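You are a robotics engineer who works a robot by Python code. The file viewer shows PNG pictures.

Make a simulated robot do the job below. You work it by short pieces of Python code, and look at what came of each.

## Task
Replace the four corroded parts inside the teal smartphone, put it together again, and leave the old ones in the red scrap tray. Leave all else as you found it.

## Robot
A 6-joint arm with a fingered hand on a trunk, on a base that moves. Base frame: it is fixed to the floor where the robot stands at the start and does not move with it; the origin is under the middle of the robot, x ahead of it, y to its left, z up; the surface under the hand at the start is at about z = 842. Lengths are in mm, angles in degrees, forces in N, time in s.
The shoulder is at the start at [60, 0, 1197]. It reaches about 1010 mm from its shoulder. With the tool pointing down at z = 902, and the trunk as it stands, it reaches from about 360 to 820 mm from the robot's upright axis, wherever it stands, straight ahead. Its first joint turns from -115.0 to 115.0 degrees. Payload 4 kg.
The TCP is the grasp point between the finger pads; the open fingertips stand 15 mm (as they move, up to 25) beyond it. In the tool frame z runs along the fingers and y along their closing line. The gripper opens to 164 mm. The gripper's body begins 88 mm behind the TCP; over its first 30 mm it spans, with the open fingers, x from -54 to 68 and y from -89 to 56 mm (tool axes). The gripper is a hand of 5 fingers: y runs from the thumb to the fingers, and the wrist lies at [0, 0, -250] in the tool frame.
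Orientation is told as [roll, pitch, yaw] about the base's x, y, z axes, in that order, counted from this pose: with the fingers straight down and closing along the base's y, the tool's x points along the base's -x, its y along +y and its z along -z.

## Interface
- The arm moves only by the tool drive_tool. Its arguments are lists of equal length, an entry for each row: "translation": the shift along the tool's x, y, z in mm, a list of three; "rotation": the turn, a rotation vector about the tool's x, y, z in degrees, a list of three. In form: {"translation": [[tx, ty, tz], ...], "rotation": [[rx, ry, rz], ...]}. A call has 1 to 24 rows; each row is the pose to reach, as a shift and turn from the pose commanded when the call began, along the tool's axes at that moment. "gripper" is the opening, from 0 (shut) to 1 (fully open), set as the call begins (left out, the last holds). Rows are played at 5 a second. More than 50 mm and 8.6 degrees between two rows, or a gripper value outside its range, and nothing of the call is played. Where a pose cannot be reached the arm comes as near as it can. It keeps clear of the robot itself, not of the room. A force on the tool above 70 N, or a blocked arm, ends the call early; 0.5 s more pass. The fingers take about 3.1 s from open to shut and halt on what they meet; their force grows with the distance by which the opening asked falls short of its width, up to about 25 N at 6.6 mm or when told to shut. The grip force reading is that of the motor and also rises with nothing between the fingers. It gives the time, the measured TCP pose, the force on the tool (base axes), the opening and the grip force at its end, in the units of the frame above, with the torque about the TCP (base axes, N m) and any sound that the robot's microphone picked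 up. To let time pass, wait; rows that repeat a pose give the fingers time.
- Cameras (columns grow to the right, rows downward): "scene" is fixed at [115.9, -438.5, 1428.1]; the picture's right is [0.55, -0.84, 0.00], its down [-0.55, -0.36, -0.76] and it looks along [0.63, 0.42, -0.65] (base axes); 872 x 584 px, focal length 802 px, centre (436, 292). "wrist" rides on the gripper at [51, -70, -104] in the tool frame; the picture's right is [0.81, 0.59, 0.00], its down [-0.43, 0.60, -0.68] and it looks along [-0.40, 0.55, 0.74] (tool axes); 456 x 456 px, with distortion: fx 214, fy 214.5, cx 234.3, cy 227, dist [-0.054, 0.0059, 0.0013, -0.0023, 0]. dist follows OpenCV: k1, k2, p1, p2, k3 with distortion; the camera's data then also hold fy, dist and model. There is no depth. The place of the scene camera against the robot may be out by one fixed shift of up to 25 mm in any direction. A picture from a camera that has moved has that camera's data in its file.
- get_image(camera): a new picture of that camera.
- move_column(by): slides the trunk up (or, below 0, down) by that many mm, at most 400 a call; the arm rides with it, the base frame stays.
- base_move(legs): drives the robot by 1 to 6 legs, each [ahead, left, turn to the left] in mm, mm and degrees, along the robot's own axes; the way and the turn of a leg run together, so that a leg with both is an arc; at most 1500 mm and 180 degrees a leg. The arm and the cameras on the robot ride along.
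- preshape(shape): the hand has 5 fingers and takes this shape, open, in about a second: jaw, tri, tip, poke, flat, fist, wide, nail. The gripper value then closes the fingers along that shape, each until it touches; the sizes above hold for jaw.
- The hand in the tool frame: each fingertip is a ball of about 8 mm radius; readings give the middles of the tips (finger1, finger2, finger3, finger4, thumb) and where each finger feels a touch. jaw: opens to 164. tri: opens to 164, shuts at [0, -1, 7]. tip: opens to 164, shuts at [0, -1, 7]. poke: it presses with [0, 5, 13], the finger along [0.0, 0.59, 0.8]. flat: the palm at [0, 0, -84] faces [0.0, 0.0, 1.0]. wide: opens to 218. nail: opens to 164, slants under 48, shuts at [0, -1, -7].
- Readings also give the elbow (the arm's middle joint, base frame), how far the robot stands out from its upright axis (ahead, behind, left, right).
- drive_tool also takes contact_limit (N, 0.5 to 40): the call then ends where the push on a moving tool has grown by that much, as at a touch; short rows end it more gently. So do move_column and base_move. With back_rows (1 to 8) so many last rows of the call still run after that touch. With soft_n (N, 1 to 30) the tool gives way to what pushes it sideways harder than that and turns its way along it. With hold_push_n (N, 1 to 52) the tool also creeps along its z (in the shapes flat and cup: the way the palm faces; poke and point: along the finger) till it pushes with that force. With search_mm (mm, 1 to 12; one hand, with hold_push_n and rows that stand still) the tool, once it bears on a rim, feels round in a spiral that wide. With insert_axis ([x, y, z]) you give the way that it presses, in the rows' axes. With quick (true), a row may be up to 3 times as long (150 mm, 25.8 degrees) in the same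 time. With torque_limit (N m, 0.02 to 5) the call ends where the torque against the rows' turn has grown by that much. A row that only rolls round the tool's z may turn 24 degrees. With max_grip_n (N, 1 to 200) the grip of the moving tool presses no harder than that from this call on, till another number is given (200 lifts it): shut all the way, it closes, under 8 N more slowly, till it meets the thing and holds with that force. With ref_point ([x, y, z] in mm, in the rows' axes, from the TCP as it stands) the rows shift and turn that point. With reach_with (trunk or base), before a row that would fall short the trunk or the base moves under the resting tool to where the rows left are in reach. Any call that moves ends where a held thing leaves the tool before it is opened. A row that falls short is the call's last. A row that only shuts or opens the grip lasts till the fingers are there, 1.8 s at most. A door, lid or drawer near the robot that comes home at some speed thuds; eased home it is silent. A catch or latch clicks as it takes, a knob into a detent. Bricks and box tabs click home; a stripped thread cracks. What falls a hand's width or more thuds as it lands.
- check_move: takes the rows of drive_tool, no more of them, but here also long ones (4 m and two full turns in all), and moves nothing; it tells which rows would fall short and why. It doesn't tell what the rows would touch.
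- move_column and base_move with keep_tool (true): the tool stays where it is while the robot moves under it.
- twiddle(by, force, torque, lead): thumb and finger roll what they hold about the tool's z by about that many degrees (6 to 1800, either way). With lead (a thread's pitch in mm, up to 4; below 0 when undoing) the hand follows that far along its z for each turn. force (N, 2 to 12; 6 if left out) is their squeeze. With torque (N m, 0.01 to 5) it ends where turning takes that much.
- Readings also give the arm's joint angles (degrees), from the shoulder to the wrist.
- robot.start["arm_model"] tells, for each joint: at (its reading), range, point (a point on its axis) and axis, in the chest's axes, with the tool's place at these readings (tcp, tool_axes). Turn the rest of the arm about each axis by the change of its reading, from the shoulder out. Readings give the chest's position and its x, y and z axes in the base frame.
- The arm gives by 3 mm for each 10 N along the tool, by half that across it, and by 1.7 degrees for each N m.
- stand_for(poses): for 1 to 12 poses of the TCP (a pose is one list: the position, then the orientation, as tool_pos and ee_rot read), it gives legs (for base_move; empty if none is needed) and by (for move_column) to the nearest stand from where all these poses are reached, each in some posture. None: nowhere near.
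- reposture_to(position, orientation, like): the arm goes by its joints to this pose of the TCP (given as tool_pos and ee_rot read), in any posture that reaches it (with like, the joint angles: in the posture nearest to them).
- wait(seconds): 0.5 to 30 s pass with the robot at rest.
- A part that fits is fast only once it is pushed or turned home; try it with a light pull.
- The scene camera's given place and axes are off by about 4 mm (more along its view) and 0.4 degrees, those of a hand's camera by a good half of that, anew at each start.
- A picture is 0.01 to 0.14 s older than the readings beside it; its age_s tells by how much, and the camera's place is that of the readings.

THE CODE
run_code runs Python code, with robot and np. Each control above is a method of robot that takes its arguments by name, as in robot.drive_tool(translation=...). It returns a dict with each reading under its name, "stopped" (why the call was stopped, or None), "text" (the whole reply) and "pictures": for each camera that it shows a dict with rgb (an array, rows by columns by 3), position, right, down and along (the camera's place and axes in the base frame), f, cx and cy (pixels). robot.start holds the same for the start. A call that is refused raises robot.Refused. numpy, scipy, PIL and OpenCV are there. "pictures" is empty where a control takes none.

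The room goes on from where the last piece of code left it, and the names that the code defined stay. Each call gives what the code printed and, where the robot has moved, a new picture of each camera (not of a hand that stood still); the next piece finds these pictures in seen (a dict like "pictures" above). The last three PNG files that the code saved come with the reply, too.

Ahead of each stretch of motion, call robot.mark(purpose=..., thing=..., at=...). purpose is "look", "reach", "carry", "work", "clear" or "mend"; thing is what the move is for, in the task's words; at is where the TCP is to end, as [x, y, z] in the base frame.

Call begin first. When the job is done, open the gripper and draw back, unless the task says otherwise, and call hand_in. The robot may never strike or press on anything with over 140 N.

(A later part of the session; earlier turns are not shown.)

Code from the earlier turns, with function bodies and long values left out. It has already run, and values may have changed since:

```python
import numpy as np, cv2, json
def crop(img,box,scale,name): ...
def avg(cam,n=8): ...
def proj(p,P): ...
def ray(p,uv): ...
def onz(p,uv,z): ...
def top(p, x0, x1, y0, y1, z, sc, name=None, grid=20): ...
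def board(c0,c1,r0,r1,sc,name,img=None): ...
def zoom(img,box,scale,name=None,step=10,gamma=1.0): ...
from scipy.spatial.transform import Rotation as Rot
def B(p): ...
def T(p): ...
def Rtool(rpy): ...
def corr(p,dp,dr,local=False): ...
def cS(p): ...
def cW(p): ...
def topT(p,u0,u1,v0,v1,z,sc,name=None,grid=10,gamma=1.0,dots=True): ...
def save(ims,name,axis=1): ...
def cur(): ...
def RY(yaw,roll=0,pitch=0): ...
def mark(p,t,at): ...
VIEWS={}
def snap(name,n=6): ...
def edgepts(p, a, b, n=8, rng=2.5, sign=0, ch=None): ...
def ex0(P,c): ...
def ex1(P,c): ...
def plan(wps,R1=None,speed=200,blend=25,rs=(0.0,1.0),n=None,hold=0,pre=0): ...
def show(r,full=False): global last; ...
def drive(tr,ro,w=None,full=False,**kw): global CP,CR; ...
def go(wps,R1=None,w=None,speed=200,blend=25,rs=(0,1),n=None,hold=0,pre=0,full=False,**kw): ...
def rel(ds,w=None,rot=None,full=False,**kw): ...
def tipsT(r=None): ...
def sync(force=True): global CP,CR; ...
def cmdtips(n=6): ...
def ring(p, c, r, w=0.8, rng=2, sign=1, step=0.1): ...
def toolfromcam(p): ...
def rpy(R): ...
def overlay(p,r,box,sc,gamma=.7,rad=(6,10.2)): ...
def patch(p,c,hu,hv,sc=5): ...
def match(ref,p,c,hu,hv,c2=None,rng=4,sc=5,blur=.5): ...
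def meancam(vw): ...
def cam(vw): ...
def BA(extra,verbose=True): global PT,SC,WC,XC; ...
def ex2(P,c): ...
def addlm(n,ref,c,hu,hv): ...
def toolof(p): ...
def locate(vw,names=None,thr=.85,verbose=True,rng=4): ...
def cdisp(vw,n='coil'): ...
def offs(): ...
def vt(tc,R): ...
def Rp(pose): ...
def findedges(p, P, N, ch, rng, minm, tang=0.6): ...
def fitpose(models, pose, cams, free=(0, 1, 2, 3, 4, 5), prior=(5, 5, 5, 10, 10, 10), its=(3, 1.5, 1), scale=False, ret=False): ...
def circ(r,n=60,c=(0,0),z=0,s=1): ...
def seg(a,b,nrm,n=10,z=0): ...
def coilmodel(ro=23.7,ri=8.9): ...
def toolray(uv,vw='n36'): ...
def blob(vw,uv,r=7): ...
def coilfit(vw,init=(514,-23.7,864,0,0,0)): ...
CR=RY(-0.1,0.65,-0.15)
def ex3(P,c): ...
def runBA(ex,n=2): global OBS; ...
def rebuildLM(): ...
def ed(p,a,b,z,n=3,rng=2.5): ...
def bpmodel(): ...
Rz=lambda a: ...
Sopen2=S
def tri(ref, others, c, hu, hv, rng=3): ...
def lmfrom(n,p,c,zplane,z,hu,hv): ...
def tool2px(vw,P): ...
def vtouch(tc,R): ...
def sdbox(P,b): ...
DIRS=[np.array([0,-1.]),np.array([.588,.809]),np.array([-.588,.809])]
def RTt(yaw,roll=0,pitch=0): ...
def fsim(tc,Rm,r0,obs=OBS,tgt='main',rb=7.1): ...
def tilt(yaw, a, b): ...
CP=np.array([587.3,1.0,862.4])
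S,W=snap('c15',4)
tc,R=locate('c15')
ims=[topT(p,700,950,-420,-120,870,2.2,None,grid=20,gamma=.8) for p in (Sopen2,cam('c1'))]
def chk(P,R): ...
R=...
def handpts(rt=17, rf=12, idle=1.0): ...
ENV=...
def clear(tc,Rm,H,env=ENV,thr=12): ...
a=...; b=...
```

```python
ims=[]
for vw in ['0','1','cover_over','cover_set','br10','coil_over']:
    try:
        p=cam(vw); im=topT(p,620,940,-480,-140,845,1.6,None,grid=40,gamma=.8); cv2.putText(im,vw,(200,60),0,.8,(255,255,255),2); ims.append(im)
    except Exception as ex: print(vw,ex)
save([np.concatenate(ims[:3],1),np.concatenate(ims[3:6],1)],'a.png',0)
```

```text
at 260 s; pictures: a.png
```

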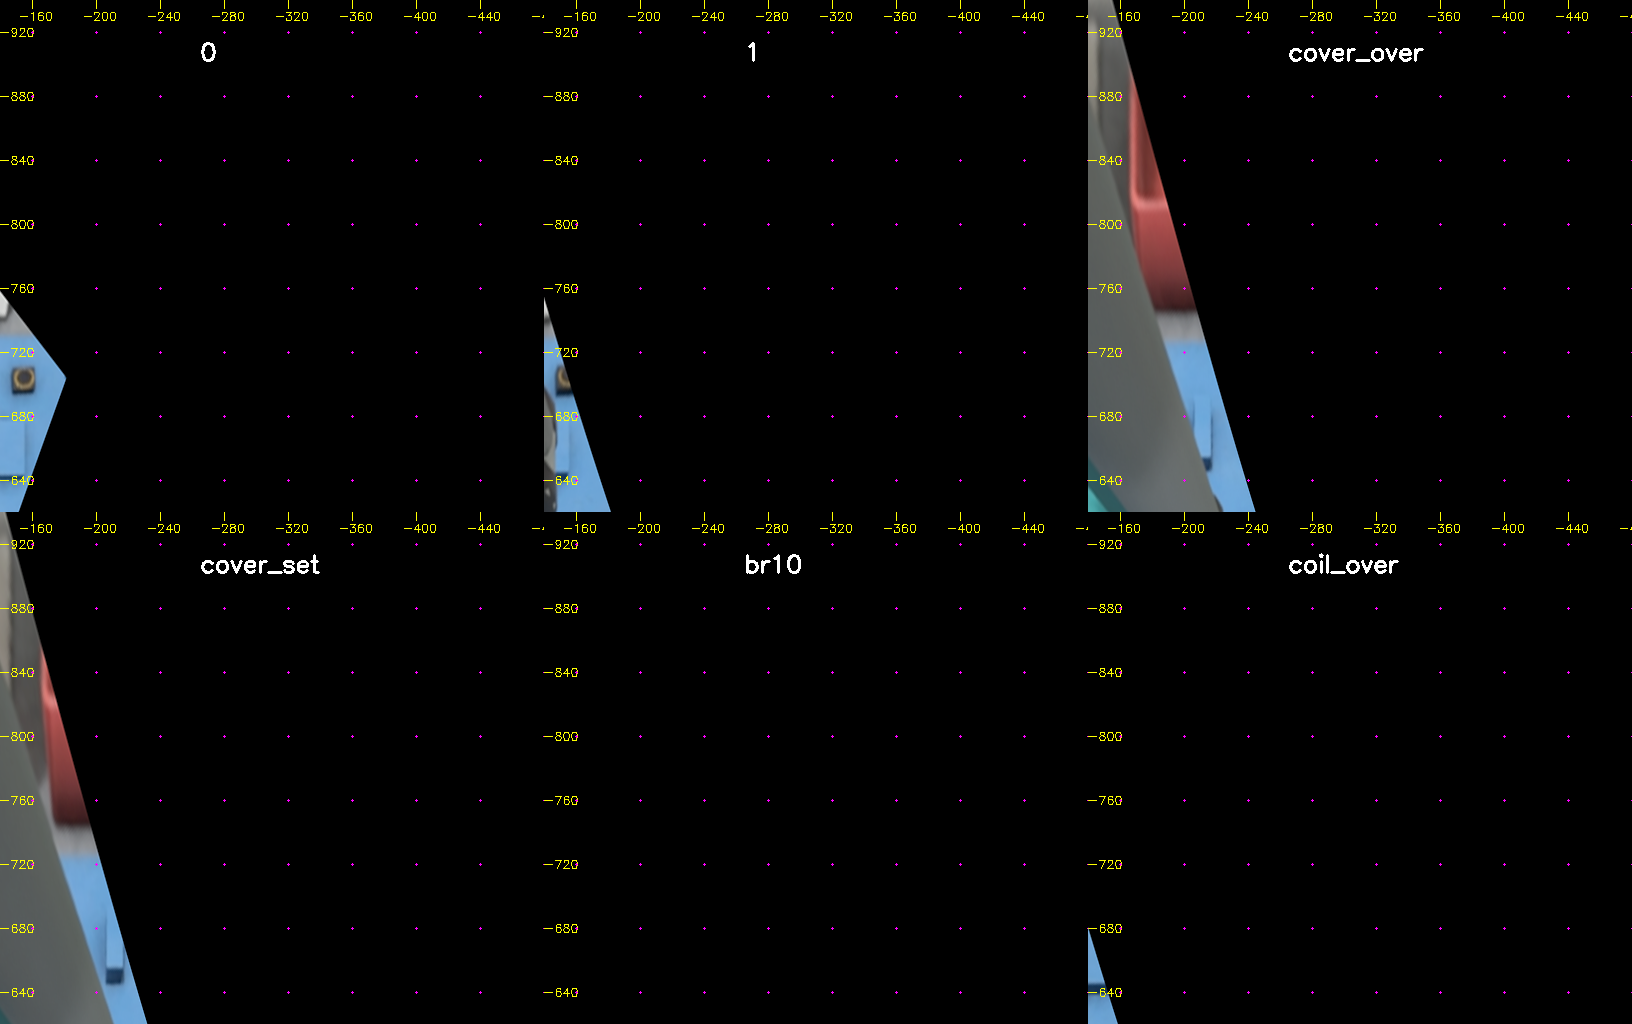

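```python
def pathclear(wps,R1,H,thr=10,env=ENV,**kw):
    tr,ro=plan(wps,R1,**kw); out={}
    for a,b in zip(tr,ro):
        P=CP+T(CR@a); Rm=np.stack([T(c) for c in (CR@Rot.from_rotvec(b,degrees=True).as_matrix()).T],1)
        for k,v in clear(P,Rm,H,env,thr).items():
            if k not in out or v<out[k][0]: out[k]=(v,P.round().tolist())
    return len(tr),out
CP=np.array([591.8,-2.9,869.8])
Rtray=RY(*tilt(-60,-10,0)); wps=[[592,-6,908],[700,-228,915],[790,-245,905]]
print(pathclear(wps,Rtray,handpts(17,11,1),speed=180,blend=[28,60]))
mark('carry','corroded rear camera',[794,-245,871])
r=go(wps,Rtray,speed=180,blend=[28,60],rs=(.1,.95),full=True)
S,W=snap('t1',6)
a=topT(cam('t1'),620,940,-420,-120,843,2.5,None,grid=20,gamma=.8); b=topT(cam('t1'),620,940,-420,-120,868,2.5,None,grid=20,gamma=.8)
save([a,b],'a.png')
Sopen3=S
a=topT(S,565,605,-15,20,858.5,18,None,grid=5,gamma=.6); b=zoom(S['rgb'],(455,385,527,457),10,None,gamma=.6); save([a,b],'b.png')
```

```text
(15, {'phone': (5.2, [592.0, -3.0, 874.0])})
t 263.8 T [ 789.85 -246.78  902.8 ] cmd [ 790. -245.  905.] rot 10.2 0.4 -59.65 F [ 0.6 -0.2  0.1] M [-0.01 -0.   -0.04] w 13.7 g 6.5 stop None
    touch [None, [794.3, -239.4, 906.0], [793.3, -245.9, 904.2], None, [779.4, -251.1, 902.4]]
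    tips [[89.9, -28.7, 5.4], [7.5, 12.2, -7.8], [-5.1, 7.5, -7.2], [-89.5, -29.2, 5.0], [-0.3, -17.7, -9.4]] touch [None, [4.1, 8.0, -1.8], [-1.0, 3.6, -0.8], None, [1.6, -11.1, -1.6]] joints [41.5, 78.0, 0.0, 29.1, 9.0, 67.2, -56.0]
at 264 s; pictures: scene, wrist, a.png, b.png
```

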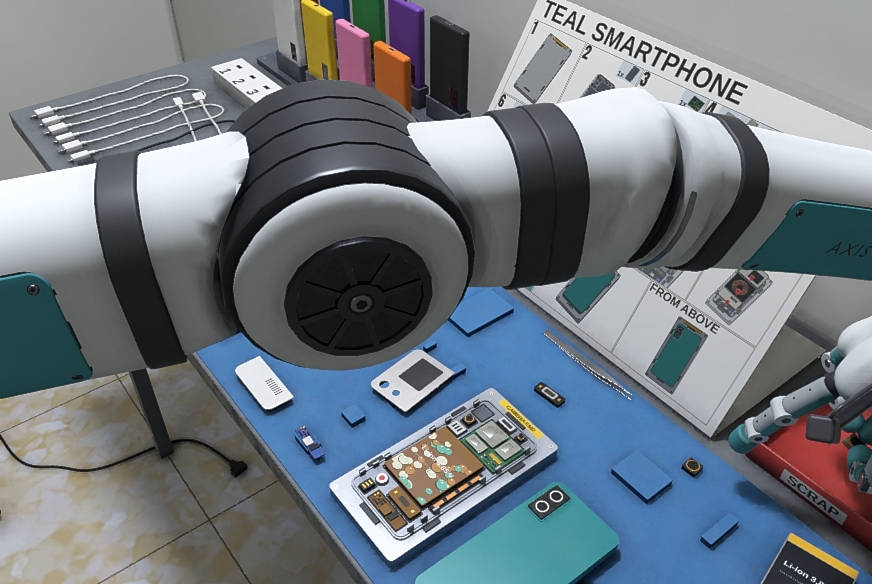

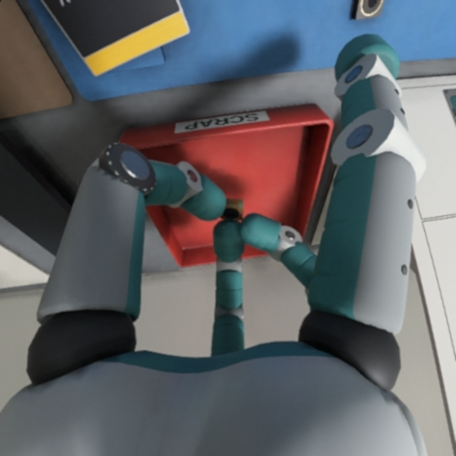

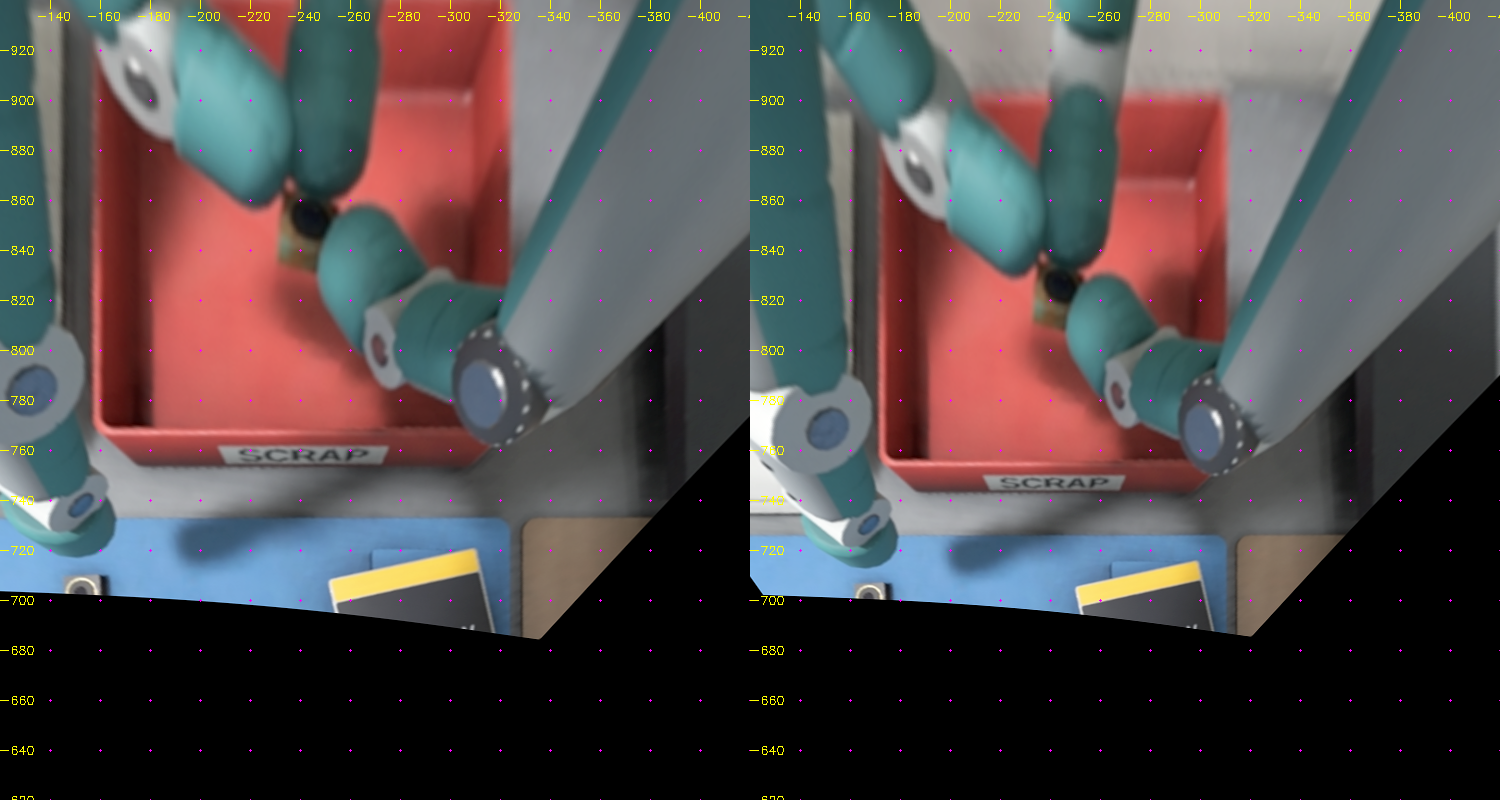

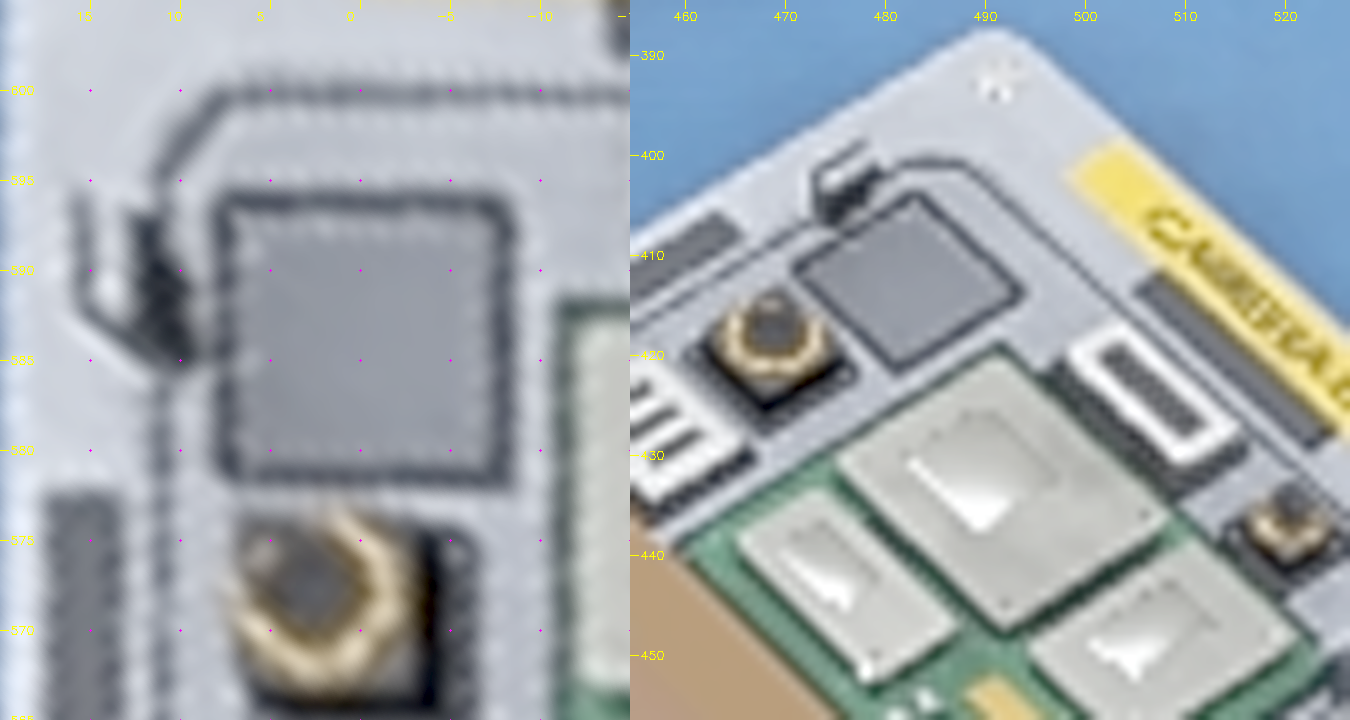

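```python
ENV.update({'wN':(752,755,-310,-173,869),'wL':(752,900,-176,-173,869),'wR':(752,900,-310,-307,869),'wF':(897,900,-310,-173,869),'spbat':(640,722,-318,-248,853.5)})
r=go([[796,-243,872]],speed=70,hold=0)
mark('clear','corroded rear camera',[796,-243,872])
r=rel([[0,0,0],[0,0,0],[0,0,1]],w=23,max_grip_n=200,full=True)
```

```text
t 265.0 T [ 796.84 -243.43  869.8 ] cmd [ 796. -243.  872.] rot 10.1 0.4 -59.65 F [ 0.5 -0.8  0. ] M [-0.02  0.02  0.  ] w 13.7 g 6.8 stop None
    touch [None, [801.4, -235.9, 872.9], [800.3, -242.4, 871.7], None, [785.7, -247.4, 867.3]]
t 266.7 T [ 796.93 -243.08  870.8 ] cmd [ 796. -243.  873.] rot 10.2 0.4 -59.65 F [-0.3 -0.4  0. ] M [-0.01  0.03 -0.02] w 22.9 g 0.0 stop None
    tips [[110.2, -35.6, -8.1], [11.8, 15.5, -6.1], [-10.5, 14.9, -7.1], [-110.5, -35.9, -8.1], [0.1, -20.6, -7.7]] touch None joints [41.1, 90.2, 0.0, 10.7, 8.6, 73.3, -54.6]
at 267 s; pictures: scene, wrist
```

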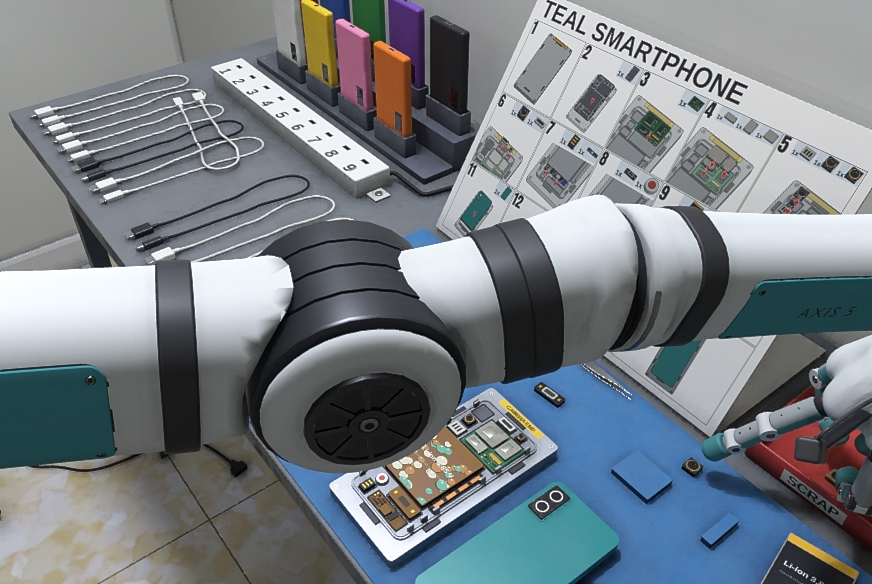

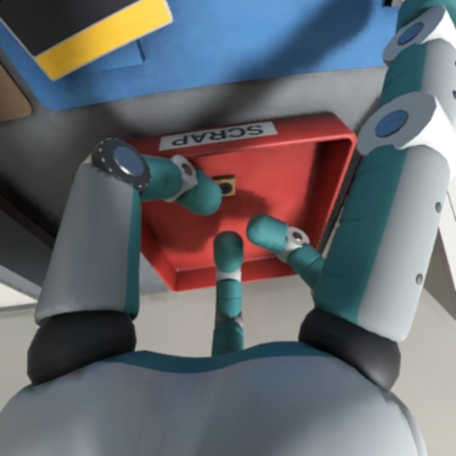

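```python
def onplane(p,uv,P0,n):
    o=T(p['position']); d=T(ray(p,uv)); return o+d*((np.array(P0)-o)@n)/(d@n)
Sb=Sopen2
print('board',[onplane(Sb,uv,[0,-145,0],np.array([0,1,0.])).round(1) for uv in [(712,437),(790,287),(871,133)]], T(onz(Sb,(712,437),840.3)), T(onz(Sb,(436,227),840.3)))
S1=cS(VIEWS['c1'][0]); tc,R=toolof(cam('c1')); RmT=np.stack([T(c) for c in R.T],1)
zoom(S1['rgb'],(400,300,600,440),5,'a.png',step=10)
for nm,uv,n in [('thumb mid',(438,398),(1,0,0)),('thumb dist',(462,406),(1,0,0)),('f3 mid',(563,367),(.809,.588,0))]:
    nw=RmT@np.array(n); P=onplane(S1,uv,tc-10*nw,nw); q=RmT.T@(P+10*nw-tc); print(nm,q.round(1),np.hypot(*q[:2]).round(1))
a=topT(Sopen3,685,720,-172,-137,846.3,18,None,grid=5,gamma=.6); b=topT(cam('0'),685,720,-172,-137,846.3,18,None,grid=5,gamma=.6); save([a,b],'b.png')
```

```text
board [array([ 743.1, -145. ,  845.1]), array([ 789.6, -145. , 1003.2]), array([ 829.5, -145. , 1132.6])] [ 747.10558728 -143.18981897  840.3       ] [747.61730681 278.77349623 840.3       ]
thumb mid [ -0.  -67.3 -46.1] 67.3
thumb dist [  0.  -40.3 -17. ] 40.3
f3 mid [-37.   50.9 -40.2] 63.0
at 267 s; pictures: a.png, b.png
```

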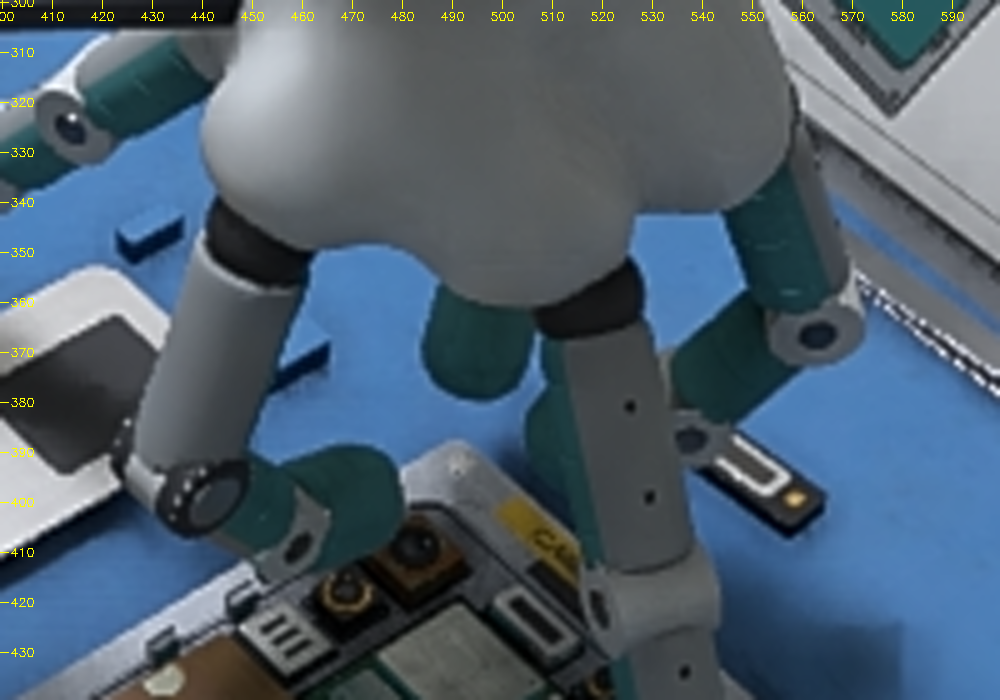

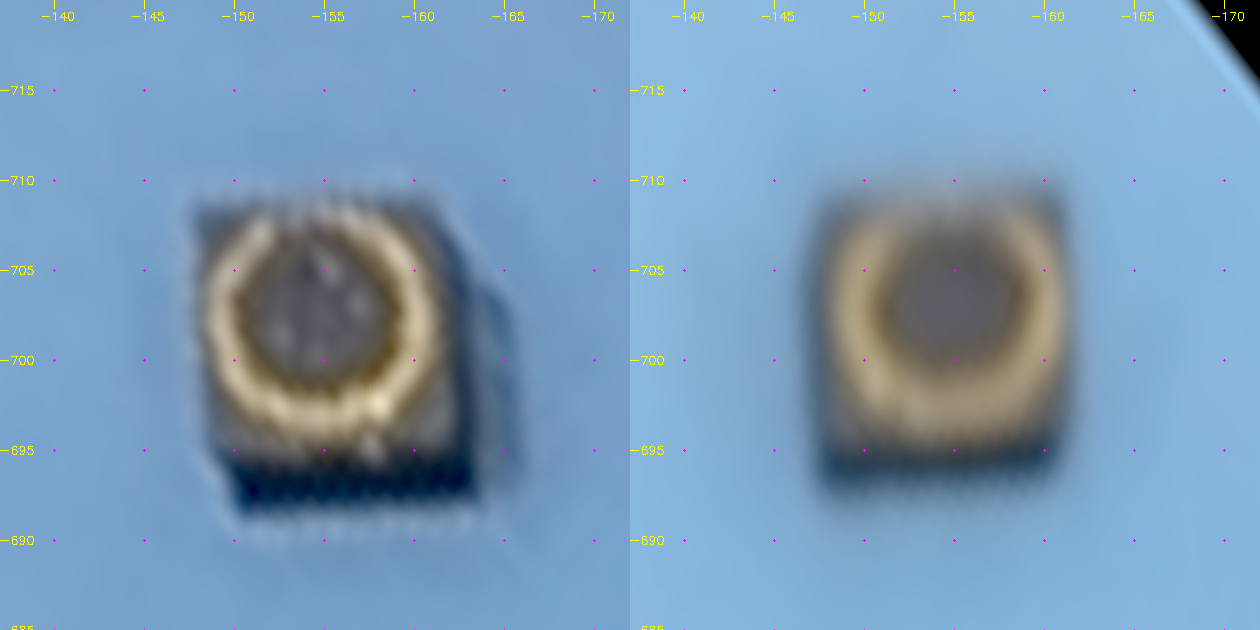

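```python
ims=[topT(p,440,560,-72,24,862.5,7,None,grid=10,gamma=.7) for p in (Sopen3,cam('br1'),cam('c15'))]
save(ims,'a.png')
ims=[topT(p,440,560,-72,24,865,7,None,grid=10,gamma=.7) for p in (Sopen3,cam('c1'),cam('b5'))]
save(ims,'b.png')
for n,p in [('S',Sopen3),('br1',cam('br1')),('c15',cam('c15')),('c1',cam('c1')),('b5',cam('b5'))]: print(n,T(p['position']).round())
```

```text
S [ 249. -366. 1432.]
br1 [516.  28. 985.]
c15 [513.  21. 974.]
c1 [527.  52. 986.]
b5 [381. 220. 972.]
at 267 s; pictures: none, as the robot has not moved
```

View a.png

```text
The path a.png is not an absolute path, it should start with `/`. Maybe you meant /a.png?
```

```python
ims=[topT(p,440,560,-72,24,862.5,7,None,grid=10,gamma=.7) for p in (Sopen3,cam('br1'),cam('c15'))]
save(ims,'m1.png')
ims=[topT(p,440,560,-72,24,865,7,None,grid=10,gamma=.7) for p in (Sopen3,cam('c1'),cam('b4'))]
save(ims,'m2.png')
import os; print(os.getcwd(),os.listdir('.')[:20])
```

```text
/workdir/runs/start0 ['now.json', '.link', 't.png', 'm2.png', '.new', 'a.png', '.mark', 'c.png', 's.png', 'w.png', '.shown', 'm1.png', 'printed.txt', 'pics', 'b.png']
at 267 s; pictures: none, as the robot has not moved
```

View /workdir/runs/start0/m1.png

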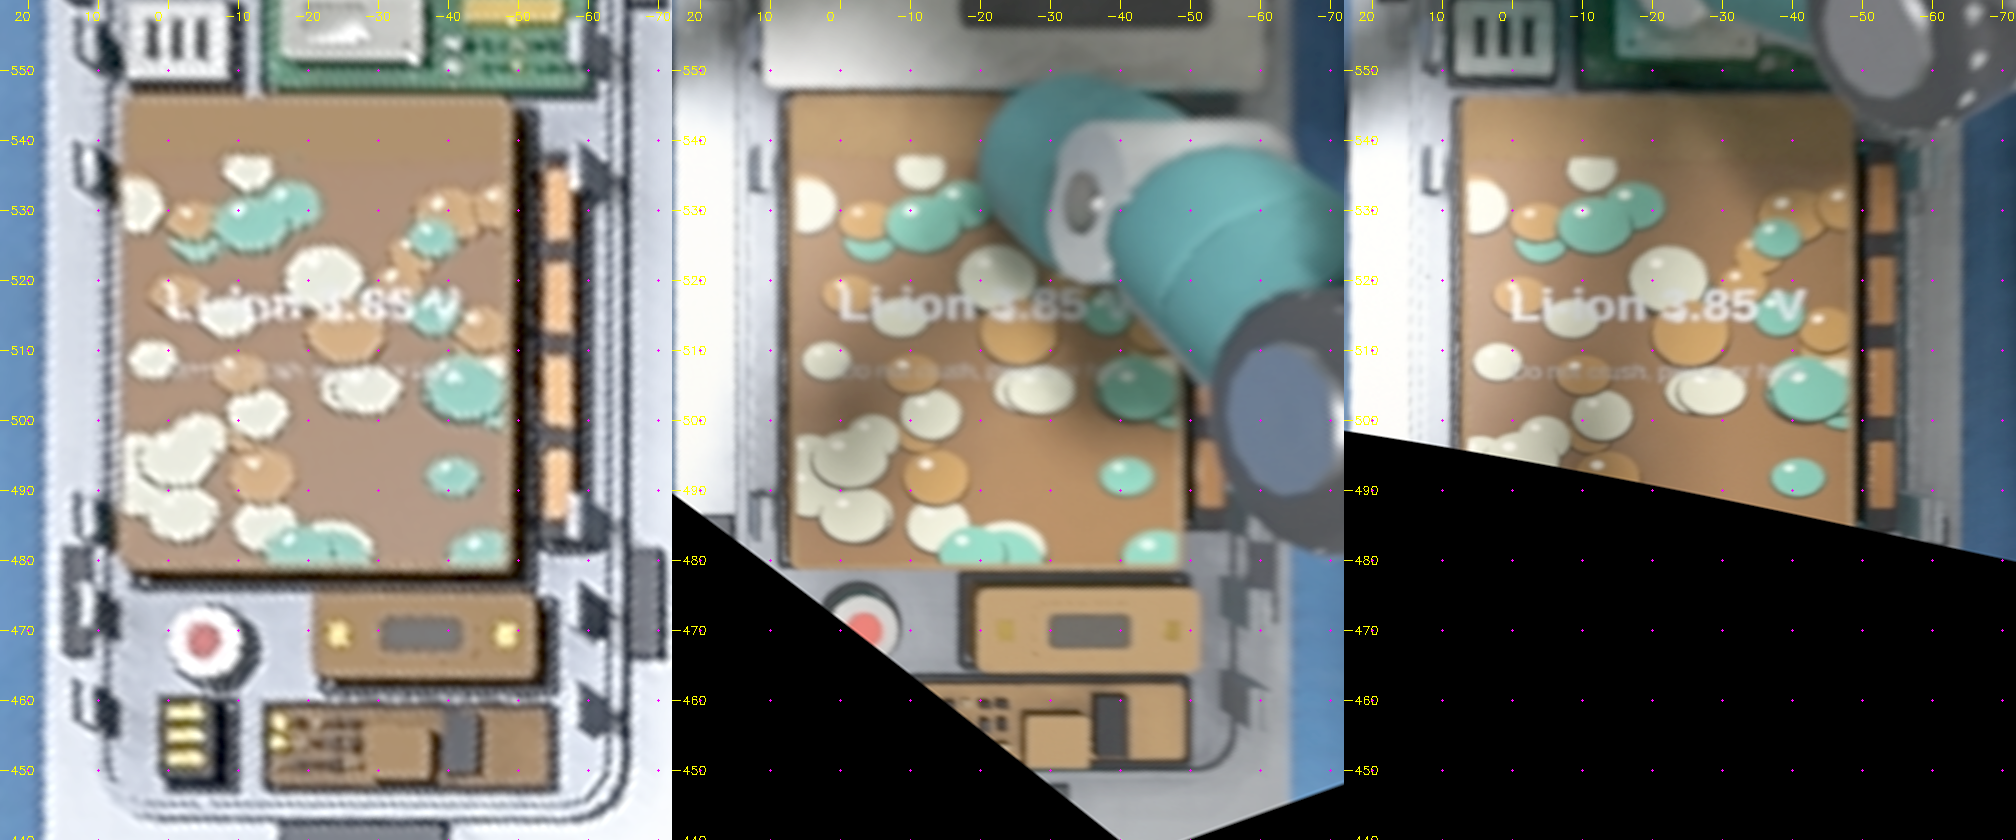

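View /workdir/runs/start0/m2.png

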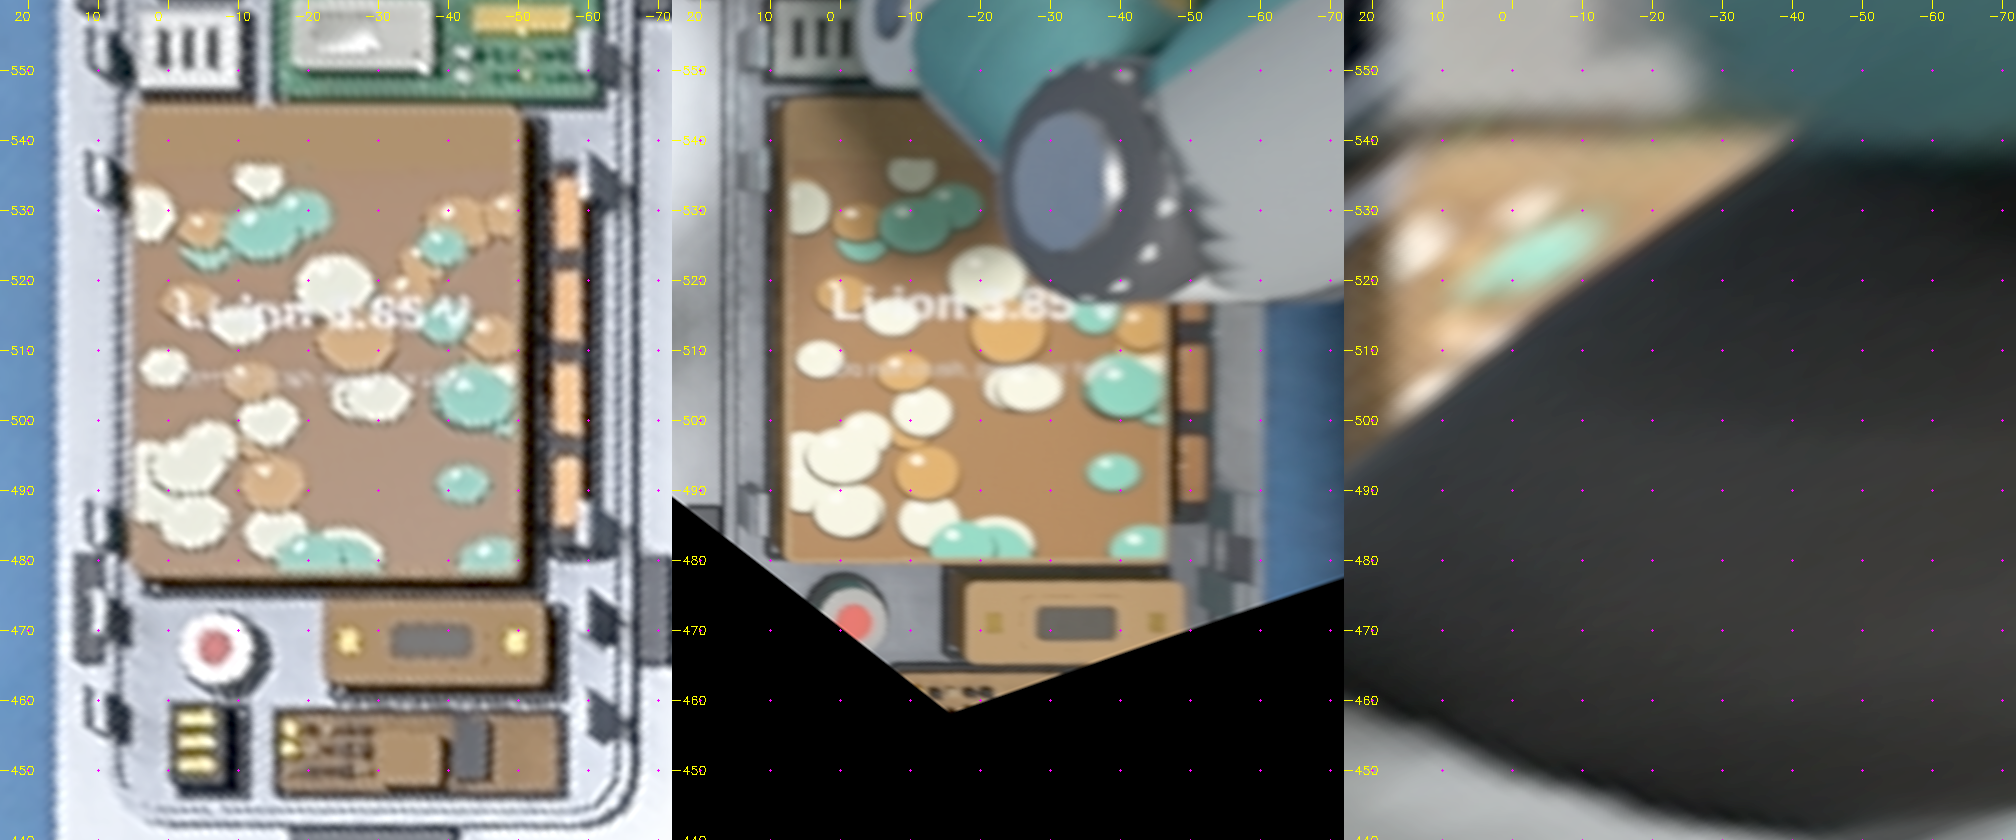

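```python
mark('reach','corroded battery',[517.5,-20.8,870])
CP=np.array([796.5,-243,871.5])
wps=[[788,-243,910],[700,-215,915],[560,-60,905]]
print(pathclear(wps,RY(-90.3),handpts(21,21,0),speed=220,blend=[25,60],rs=(.2,1)))
r=go(wps,RY(-90.3),speed=220,blend=[25,60],rs=(.2,1))
r=go([[517.5,-20.8,892],[517.5,-20.8,877.5]],w=63,speed=90,blend=15,hold=1,full=True)
S,W=snap('a1',8); tc,R=locate('a1'); print(vt(tc,R))
topT(cam('a1'),440,570,-72,24,862.6,8,'a1.png',grid=10,gamma=.8);
```

```text
(11, {})
t 270.3 T [559.81 -59.95 906.5 ] cmd [560. -60. 905.] rot -0.1 0.5 -89.95 F [-0.1  0.5  1.3] M [0.03 0.01 0.01] w 22.3 g 0.0 stop None
t 271.8 T [516.65 -21.7  879.2 ] cmd [517.5 -20.8 877.5] rot -0.1 0.5 -89.95 F [ 0.  -0.1 -0.5] M [-0.01  0.01  0.03] w 62.3 g 0.1 stop None
    tips [[111.1, -36.1, -9.1], [22.7, 31.9, 0.3], [-22.9, 31.3, 1.2], [-111.9, -35.4, -10.6], [0.0, -39.2, 2.1]] touch None joints [24.4, 34.6, 0.0, 116.8, 1.0, 28.7, -6.3]
a1 tool [515.69 -20.8  881.73] [  0.01   0.68 -89.97] corr [-0.92  0.73  1.84  0.    0.01  0.04] [('blob2', 0.98, [-0.4, -0.5]), ('clampL', 0.86, [0.5, 0.6])]
[[ 479.5   90.2  892.2]
 [ 547.6    1.9  881.7]
 [ 547.   -43.7  880.3]
 [ 480.3 -132.8  891. ]
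 [ 476.5  -20.8  879.6]]
at 272 s; pictures: scene, wrist, a1.png
```

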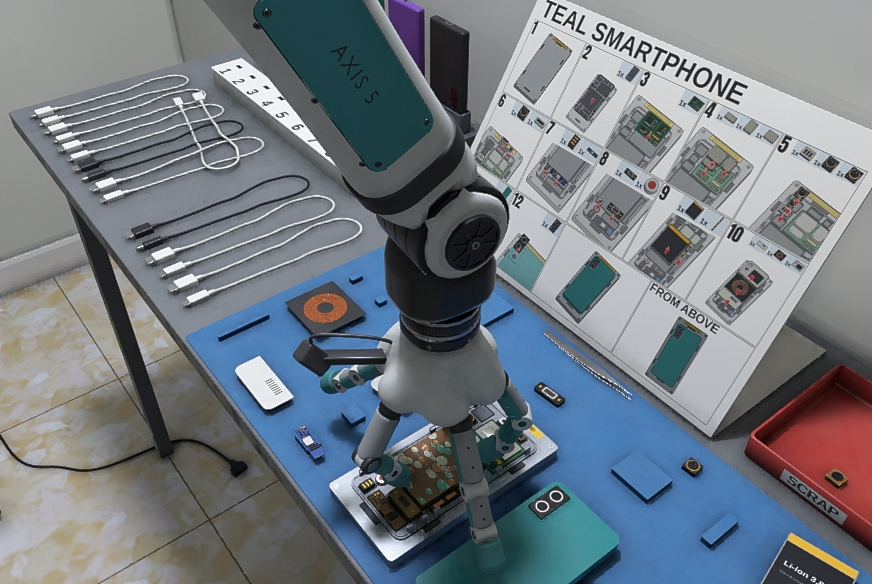

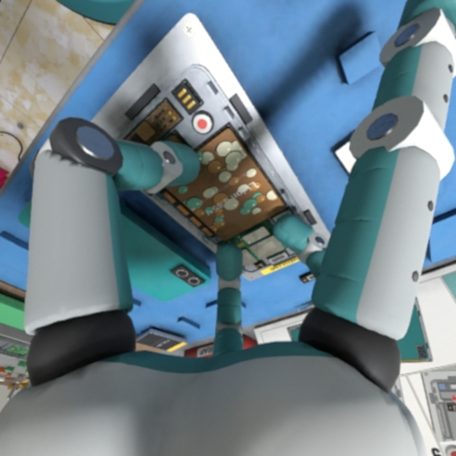

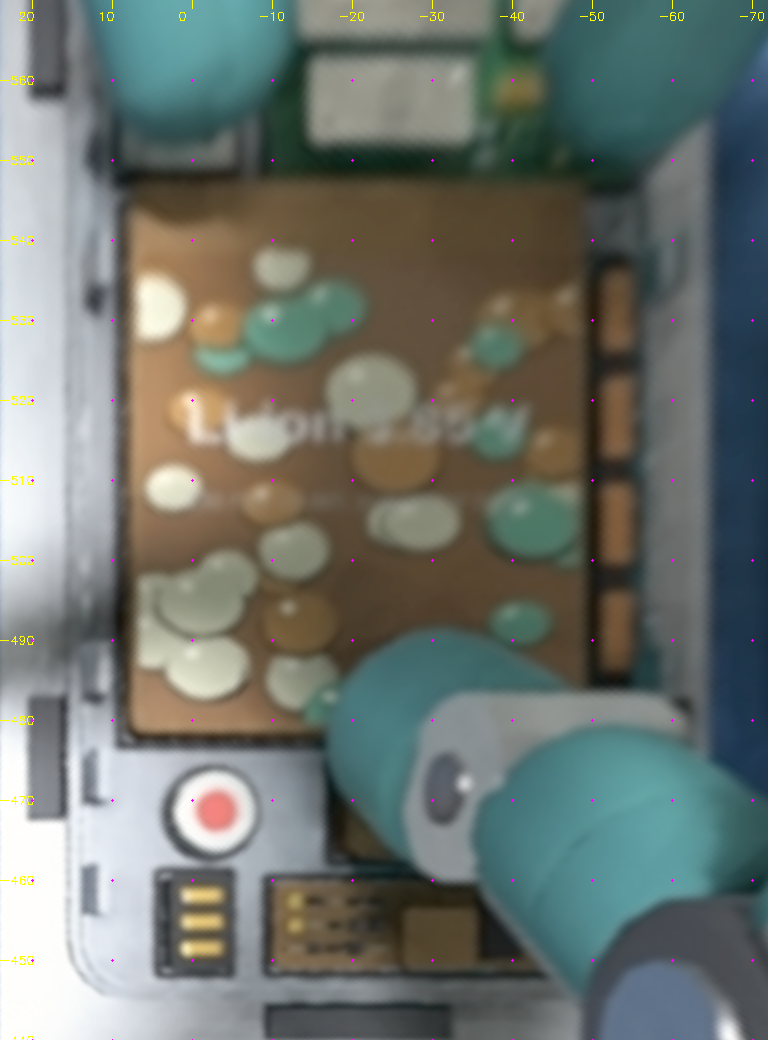

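```python
Pb=cam('br1'); Pc=cam('c15')
for i,(p,c) in enumerate([(Pb,(491,-2)),(Pb,(490,-14)),(Pb,(492,-40)),(Pb,(505,-27)),(Pb,(529,0)),(Pc,(528,-38)),(Pc,(505,-40))]): addlm('bb%d'%i,p,(*c,862.75),6,6)
tc,R=locate('a1',rng=5)
Pa=cam('a1')
for n,c,hu,hv in [('vib',(469,-4.5,862),5,5),('conn',(454.5,-4,862),6,4),('usb',(452.5,-33,862),4,5),('chg',(454,-19,862),4,6),('clampN',(441,-29,862),3,12),('clampL2',(474,11,862),9,3),('scrNL',(435,12,862),4,4)]:
    print(n,tri(Sopen3,[Pa],c,hu,hv,rng=6))
topT(Pa,425,570,-72,26,860,7,'a1.png',grid=10,gamma=.8); print(vt(tc,R))
```

```text
a1 tool [516.29 -21.79 879.52] [ -0.04   0.65 -89.96] corr [-0.58 -0.39 -0.35  0.03 -0.02  0.  ] [('blob2', 0.98, [-0.1, -0.1]), ('bb0', 0.92, [-0.1, 0.1]), ('bb1', 0.86, [-0.5, 0.7]), ('bb3', 0.94, [0.7, -0.6]), ('bb4', 0.97, [0.3, 0.1]), ('bb5', 0.9, [-0.2, -0.2]), ('bb6', 0.97, [0.1, -0.0])]
vib [([469.51, -3.66, 860.68], 0.75, [0.1, -0.03])]
conn [([455.07, -2.99, 860.41], 0.68, [-0.32, 0.11])]
usb [([452.83, -32.45, 861.07], 0.8, [-0.25, 0.08])]
chg [([455.0, -17.31, 859.22], 0.76, [0.21, -0.07])]
clampN [([443.13, -25.25, 855.66], 0.54, [0.26, -0.1])]
clampL2 [([475.19, 12.99, 859.0], 0.45, [0.19, -0.05])]
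scrNL [([438.46, 19.04, 851.39], 0.23, [-1.92, 1.13])]
[[ 480.1   89.2  889.9]
 [ 548.2    0.9  879.5]
 [ 547.6  -44.7  878. ]
 [ 481.  -133.8  888.9]
 [ 477.1  -21.8  877.4]]
at 272 s; pictures: a1.png
```

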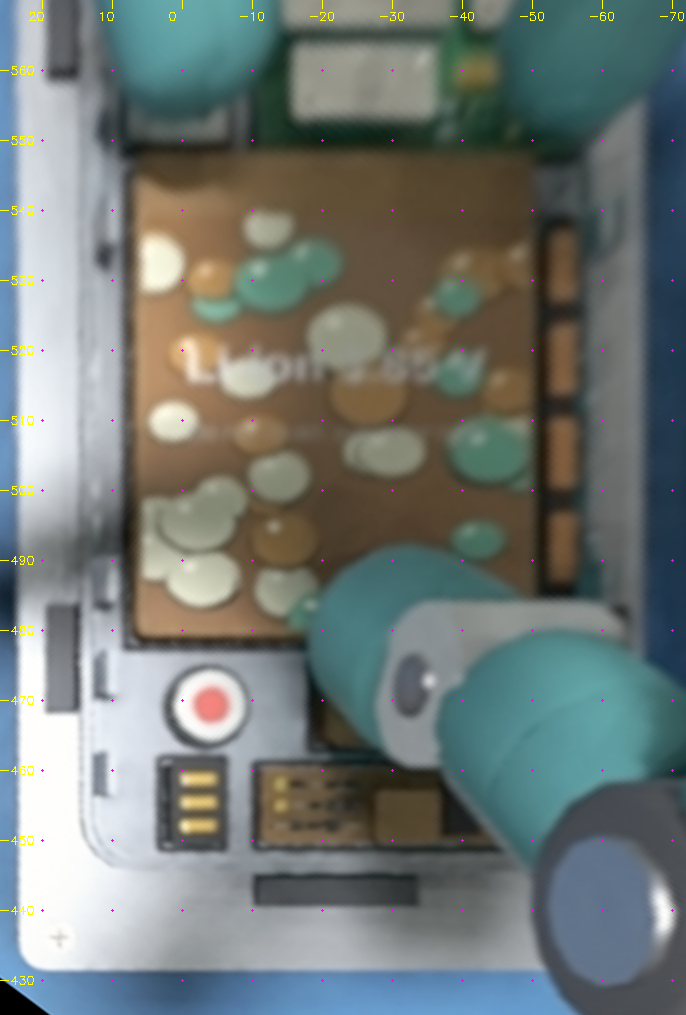

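```python
for n,c,z,hu,hv in [('vib',(469.3,-4),860.7,6,6),('conn',(455.3,-2),860.4,7,5),('clampN2',(443,-21),857,3.5,13),('clampL2',(476,17),857,9,3.5),('scrNL',(436,18),854.6,6,6),('flex1',(521,-54),860.4,7,3),('flex2',(498,-54),860.4,7,3),('sh2',(556,-18),861.2,4,5),('clampL3',(562,17),857,5,3.5)]:
    lmfrom(n,Pa,c,860,z,hu,hv)
CP=np.array([516.3,-21.8,879.3])
r=rel([[.8,.5,-2],[1.5,1,-4.5],[1.6,1,-6],[1.6,1,-7],[1.6,1,-8],[1.6,1,-9],[1.6,1,-10],[1.6,1,-11]],contact_limit=4,full=True)
S,W=snap('a2',8); tc,R=locate('a2'); print(vt(tc,R),vtouch(tc,R),offs())
```

```text
t 273.6 T [519.43 -21.17 872.3 ] cmd [519.33 -21.11 872.3 ] rot 0.0 0.4 -89.95 F [ 0.7 -0.4  0. ] M [-0.04 -0.    0.01] w 62.4 g 0.1 stop stopped in row 6: the force on the tool changed by as much as was asked; the commanded pose now lies on the row's line, as far along as the tool got
    {'stopped in row 6': "the force on the tool changed by as much as was asked; the commanded pose now lies on the row's line, as far along as the tool got"}
    touch [None, None, [546.2, -46.4, 861.9], None, None]
    tips [[111.3, -36.0, -9.3], [22.7, 31.9, 0.3], [-22.9, 31.3, 1.2], [-111.9, -35.4, -10.6], [-0.4, -39.7, 0.5]] touch [None, None, [-25.3, 26.8, 10.2], None, None] joints [24.3, 35.8, 0.0, 116.1, 1.0, 28.2, -6.2]
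a2 tool [519.22 -21.26 872.63] [ -0.     0.58 -89.97] corr [ 0.15 -0.4  -0.13  0.03  0.03  0.01] [('blob1', 0.96, [-0.2, -0.4]), ('blob2', 0.98, [-0.1, -0.1]), ('bb0', 0.9, [-0.3, 0.3]), ('bb3', 0.94, [0.8, -0.6]), ('bb4', 0.96, [0.4, 0.2]), ('bb5', 0.88, [-0.1, -0.2]), ('bb6', 0.97, [0.1, 0.0]), ('vib', 0.99, [0.0, -0.1]), ('conn', 0.98, [0.1, -0.0]), ('clampN2', 0.98, [-0.4, 0.3]), ('clampL2', 0.95, [0.5, 0.6]), ('scrNL', 0.93, [-0.1, 0.1]), ('flex1', 0.98, [-0.1, -0.1]), ('flex2', 0.99, [-0.1, -0.1]), ('sh2', 1.0, [0.0, -0.1]), ('clampL3', 0.99, [0.2, 0.1])]
[[ 483.2   89.9  883.1]
 [ 551.1    1.5  872.6]
 [ 550.5  -44.1  871.2]
 [ 483.9 -133.3  882.1]
 [ 479.5  -21.7  872.1]] [None, None, [546.0, -46.4, 862.2], None, None] [None, None, [-2.4, -4.5, 9.0], None, None]
at 274 s; pictures: scene, wrist
```

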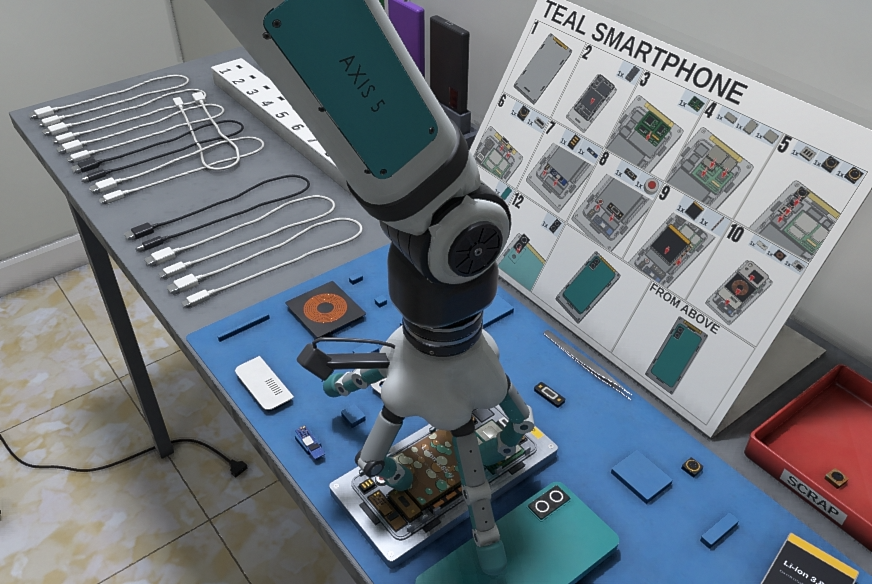

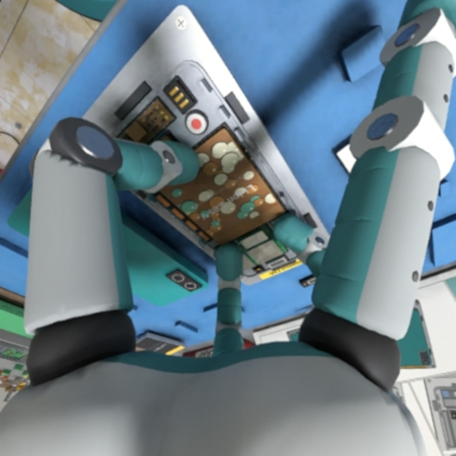

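```python
r=rel([[-.4,.1,1.5],[-1.2,.3,3],[-1.5,.4,3],[-1.5,.4,3]],w=67.5,full=True)
S,W=snap('a3',8); tc,R=locate('a3',verbose=False); print(tc,vt(tc,R),vtouch(tc,R),offs())
d=np.array([517.7,-20.9])-tc[:2]; print(d)
r=rel([[d[0]*.7,d[1]*.7,z] for z in(-.7,-1.4,-2.1,-2.8,-3.5,-4.2)],contact_limit=4,full=True)
S,W=snap('a4',8); tc,R=locate('a4',verbose=False); print(tc,vt(tc,R),vtouch(tc,R),offs())
```

```text
t 274.4 T [517.55 -19.7  875.  ] cmd [517.83 -20.71 875.3 ] rot -0.1 0.5 -89.95 F [-0.6 -0.  -0.3] M [-0.    0.03  0.  ] w 67.9 g 0.0 stop None
    tips [[111.6, -36.0, -10.3], [25.5, 33.9, 3.6], [-25.4, 35.0, 4.9], [-112.4, -37.3, -9.5], [-0.1, -41.9, 4.0]] touch None joints [24.2, 35.2, 0.0, 116.6, 1.0, 28.3, -6.1]
[517.03586801 -20.25478736 875.56458015] [[ 480.9   91.2  887. ]
 [ 550.9    5.3  872.2]
 [ 552.1  -45.6  870.4]
 [ 479.8 -132.8  884. ]
 [ 475.1  -20.3  871.6]] [] [None, None, None, None, None]
[ 0.66413199 -0.64521264]
t 275.9 T [517.33 -20.62 874.4 ] cmd [517.29 -20.58 874.13] rot -0.1 0.5 -89.95 F [ 0.3 -0.2  0.9] M [0.01 0.01 0.01] w 67.6 g 0.0 stop stopped in row 5: the force on the tool changed by as much as was asked; the commanded pose now lies on the row's line, as far along as the tool got
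    {'stopped in row 5': "the force on the tool changed by as much as was asked; the commanded pose now lies on the row's line, as far along as the tool got"}
    touch [None, None, None, None, [473.9, -26.2, 861.2]]
    tips [[111.6, -36.0, -10.3], [25.5, 33.9, 3.6], [-25.4, 35.0, 4.9], [-112.4, -37.3, -9.5], [-0.1, -41.9, 4.0]] touch [None, None, None, None, [-5.7, -43.4, 13.2]] joints [24.3, 35.5, 0.0, 116.2, 1.0, 28.4, -6.2]
[518.11637491 -21.29977853 874.55917342] [[ 482.1   90.2  886.1]
 [ 552.     4.2  871.1]
 [ 553.1  -46.6  869.3]
 [ 480.9 -133.8  883. ]
 [ 476.2  -21.4  870.7]] [None, None, None, None, [474.7, -26.9, 861.4]] [None, None, None, None, [-5.6, -1.5, 9.2]]
at 276 s; pictures: scene, wrist
```

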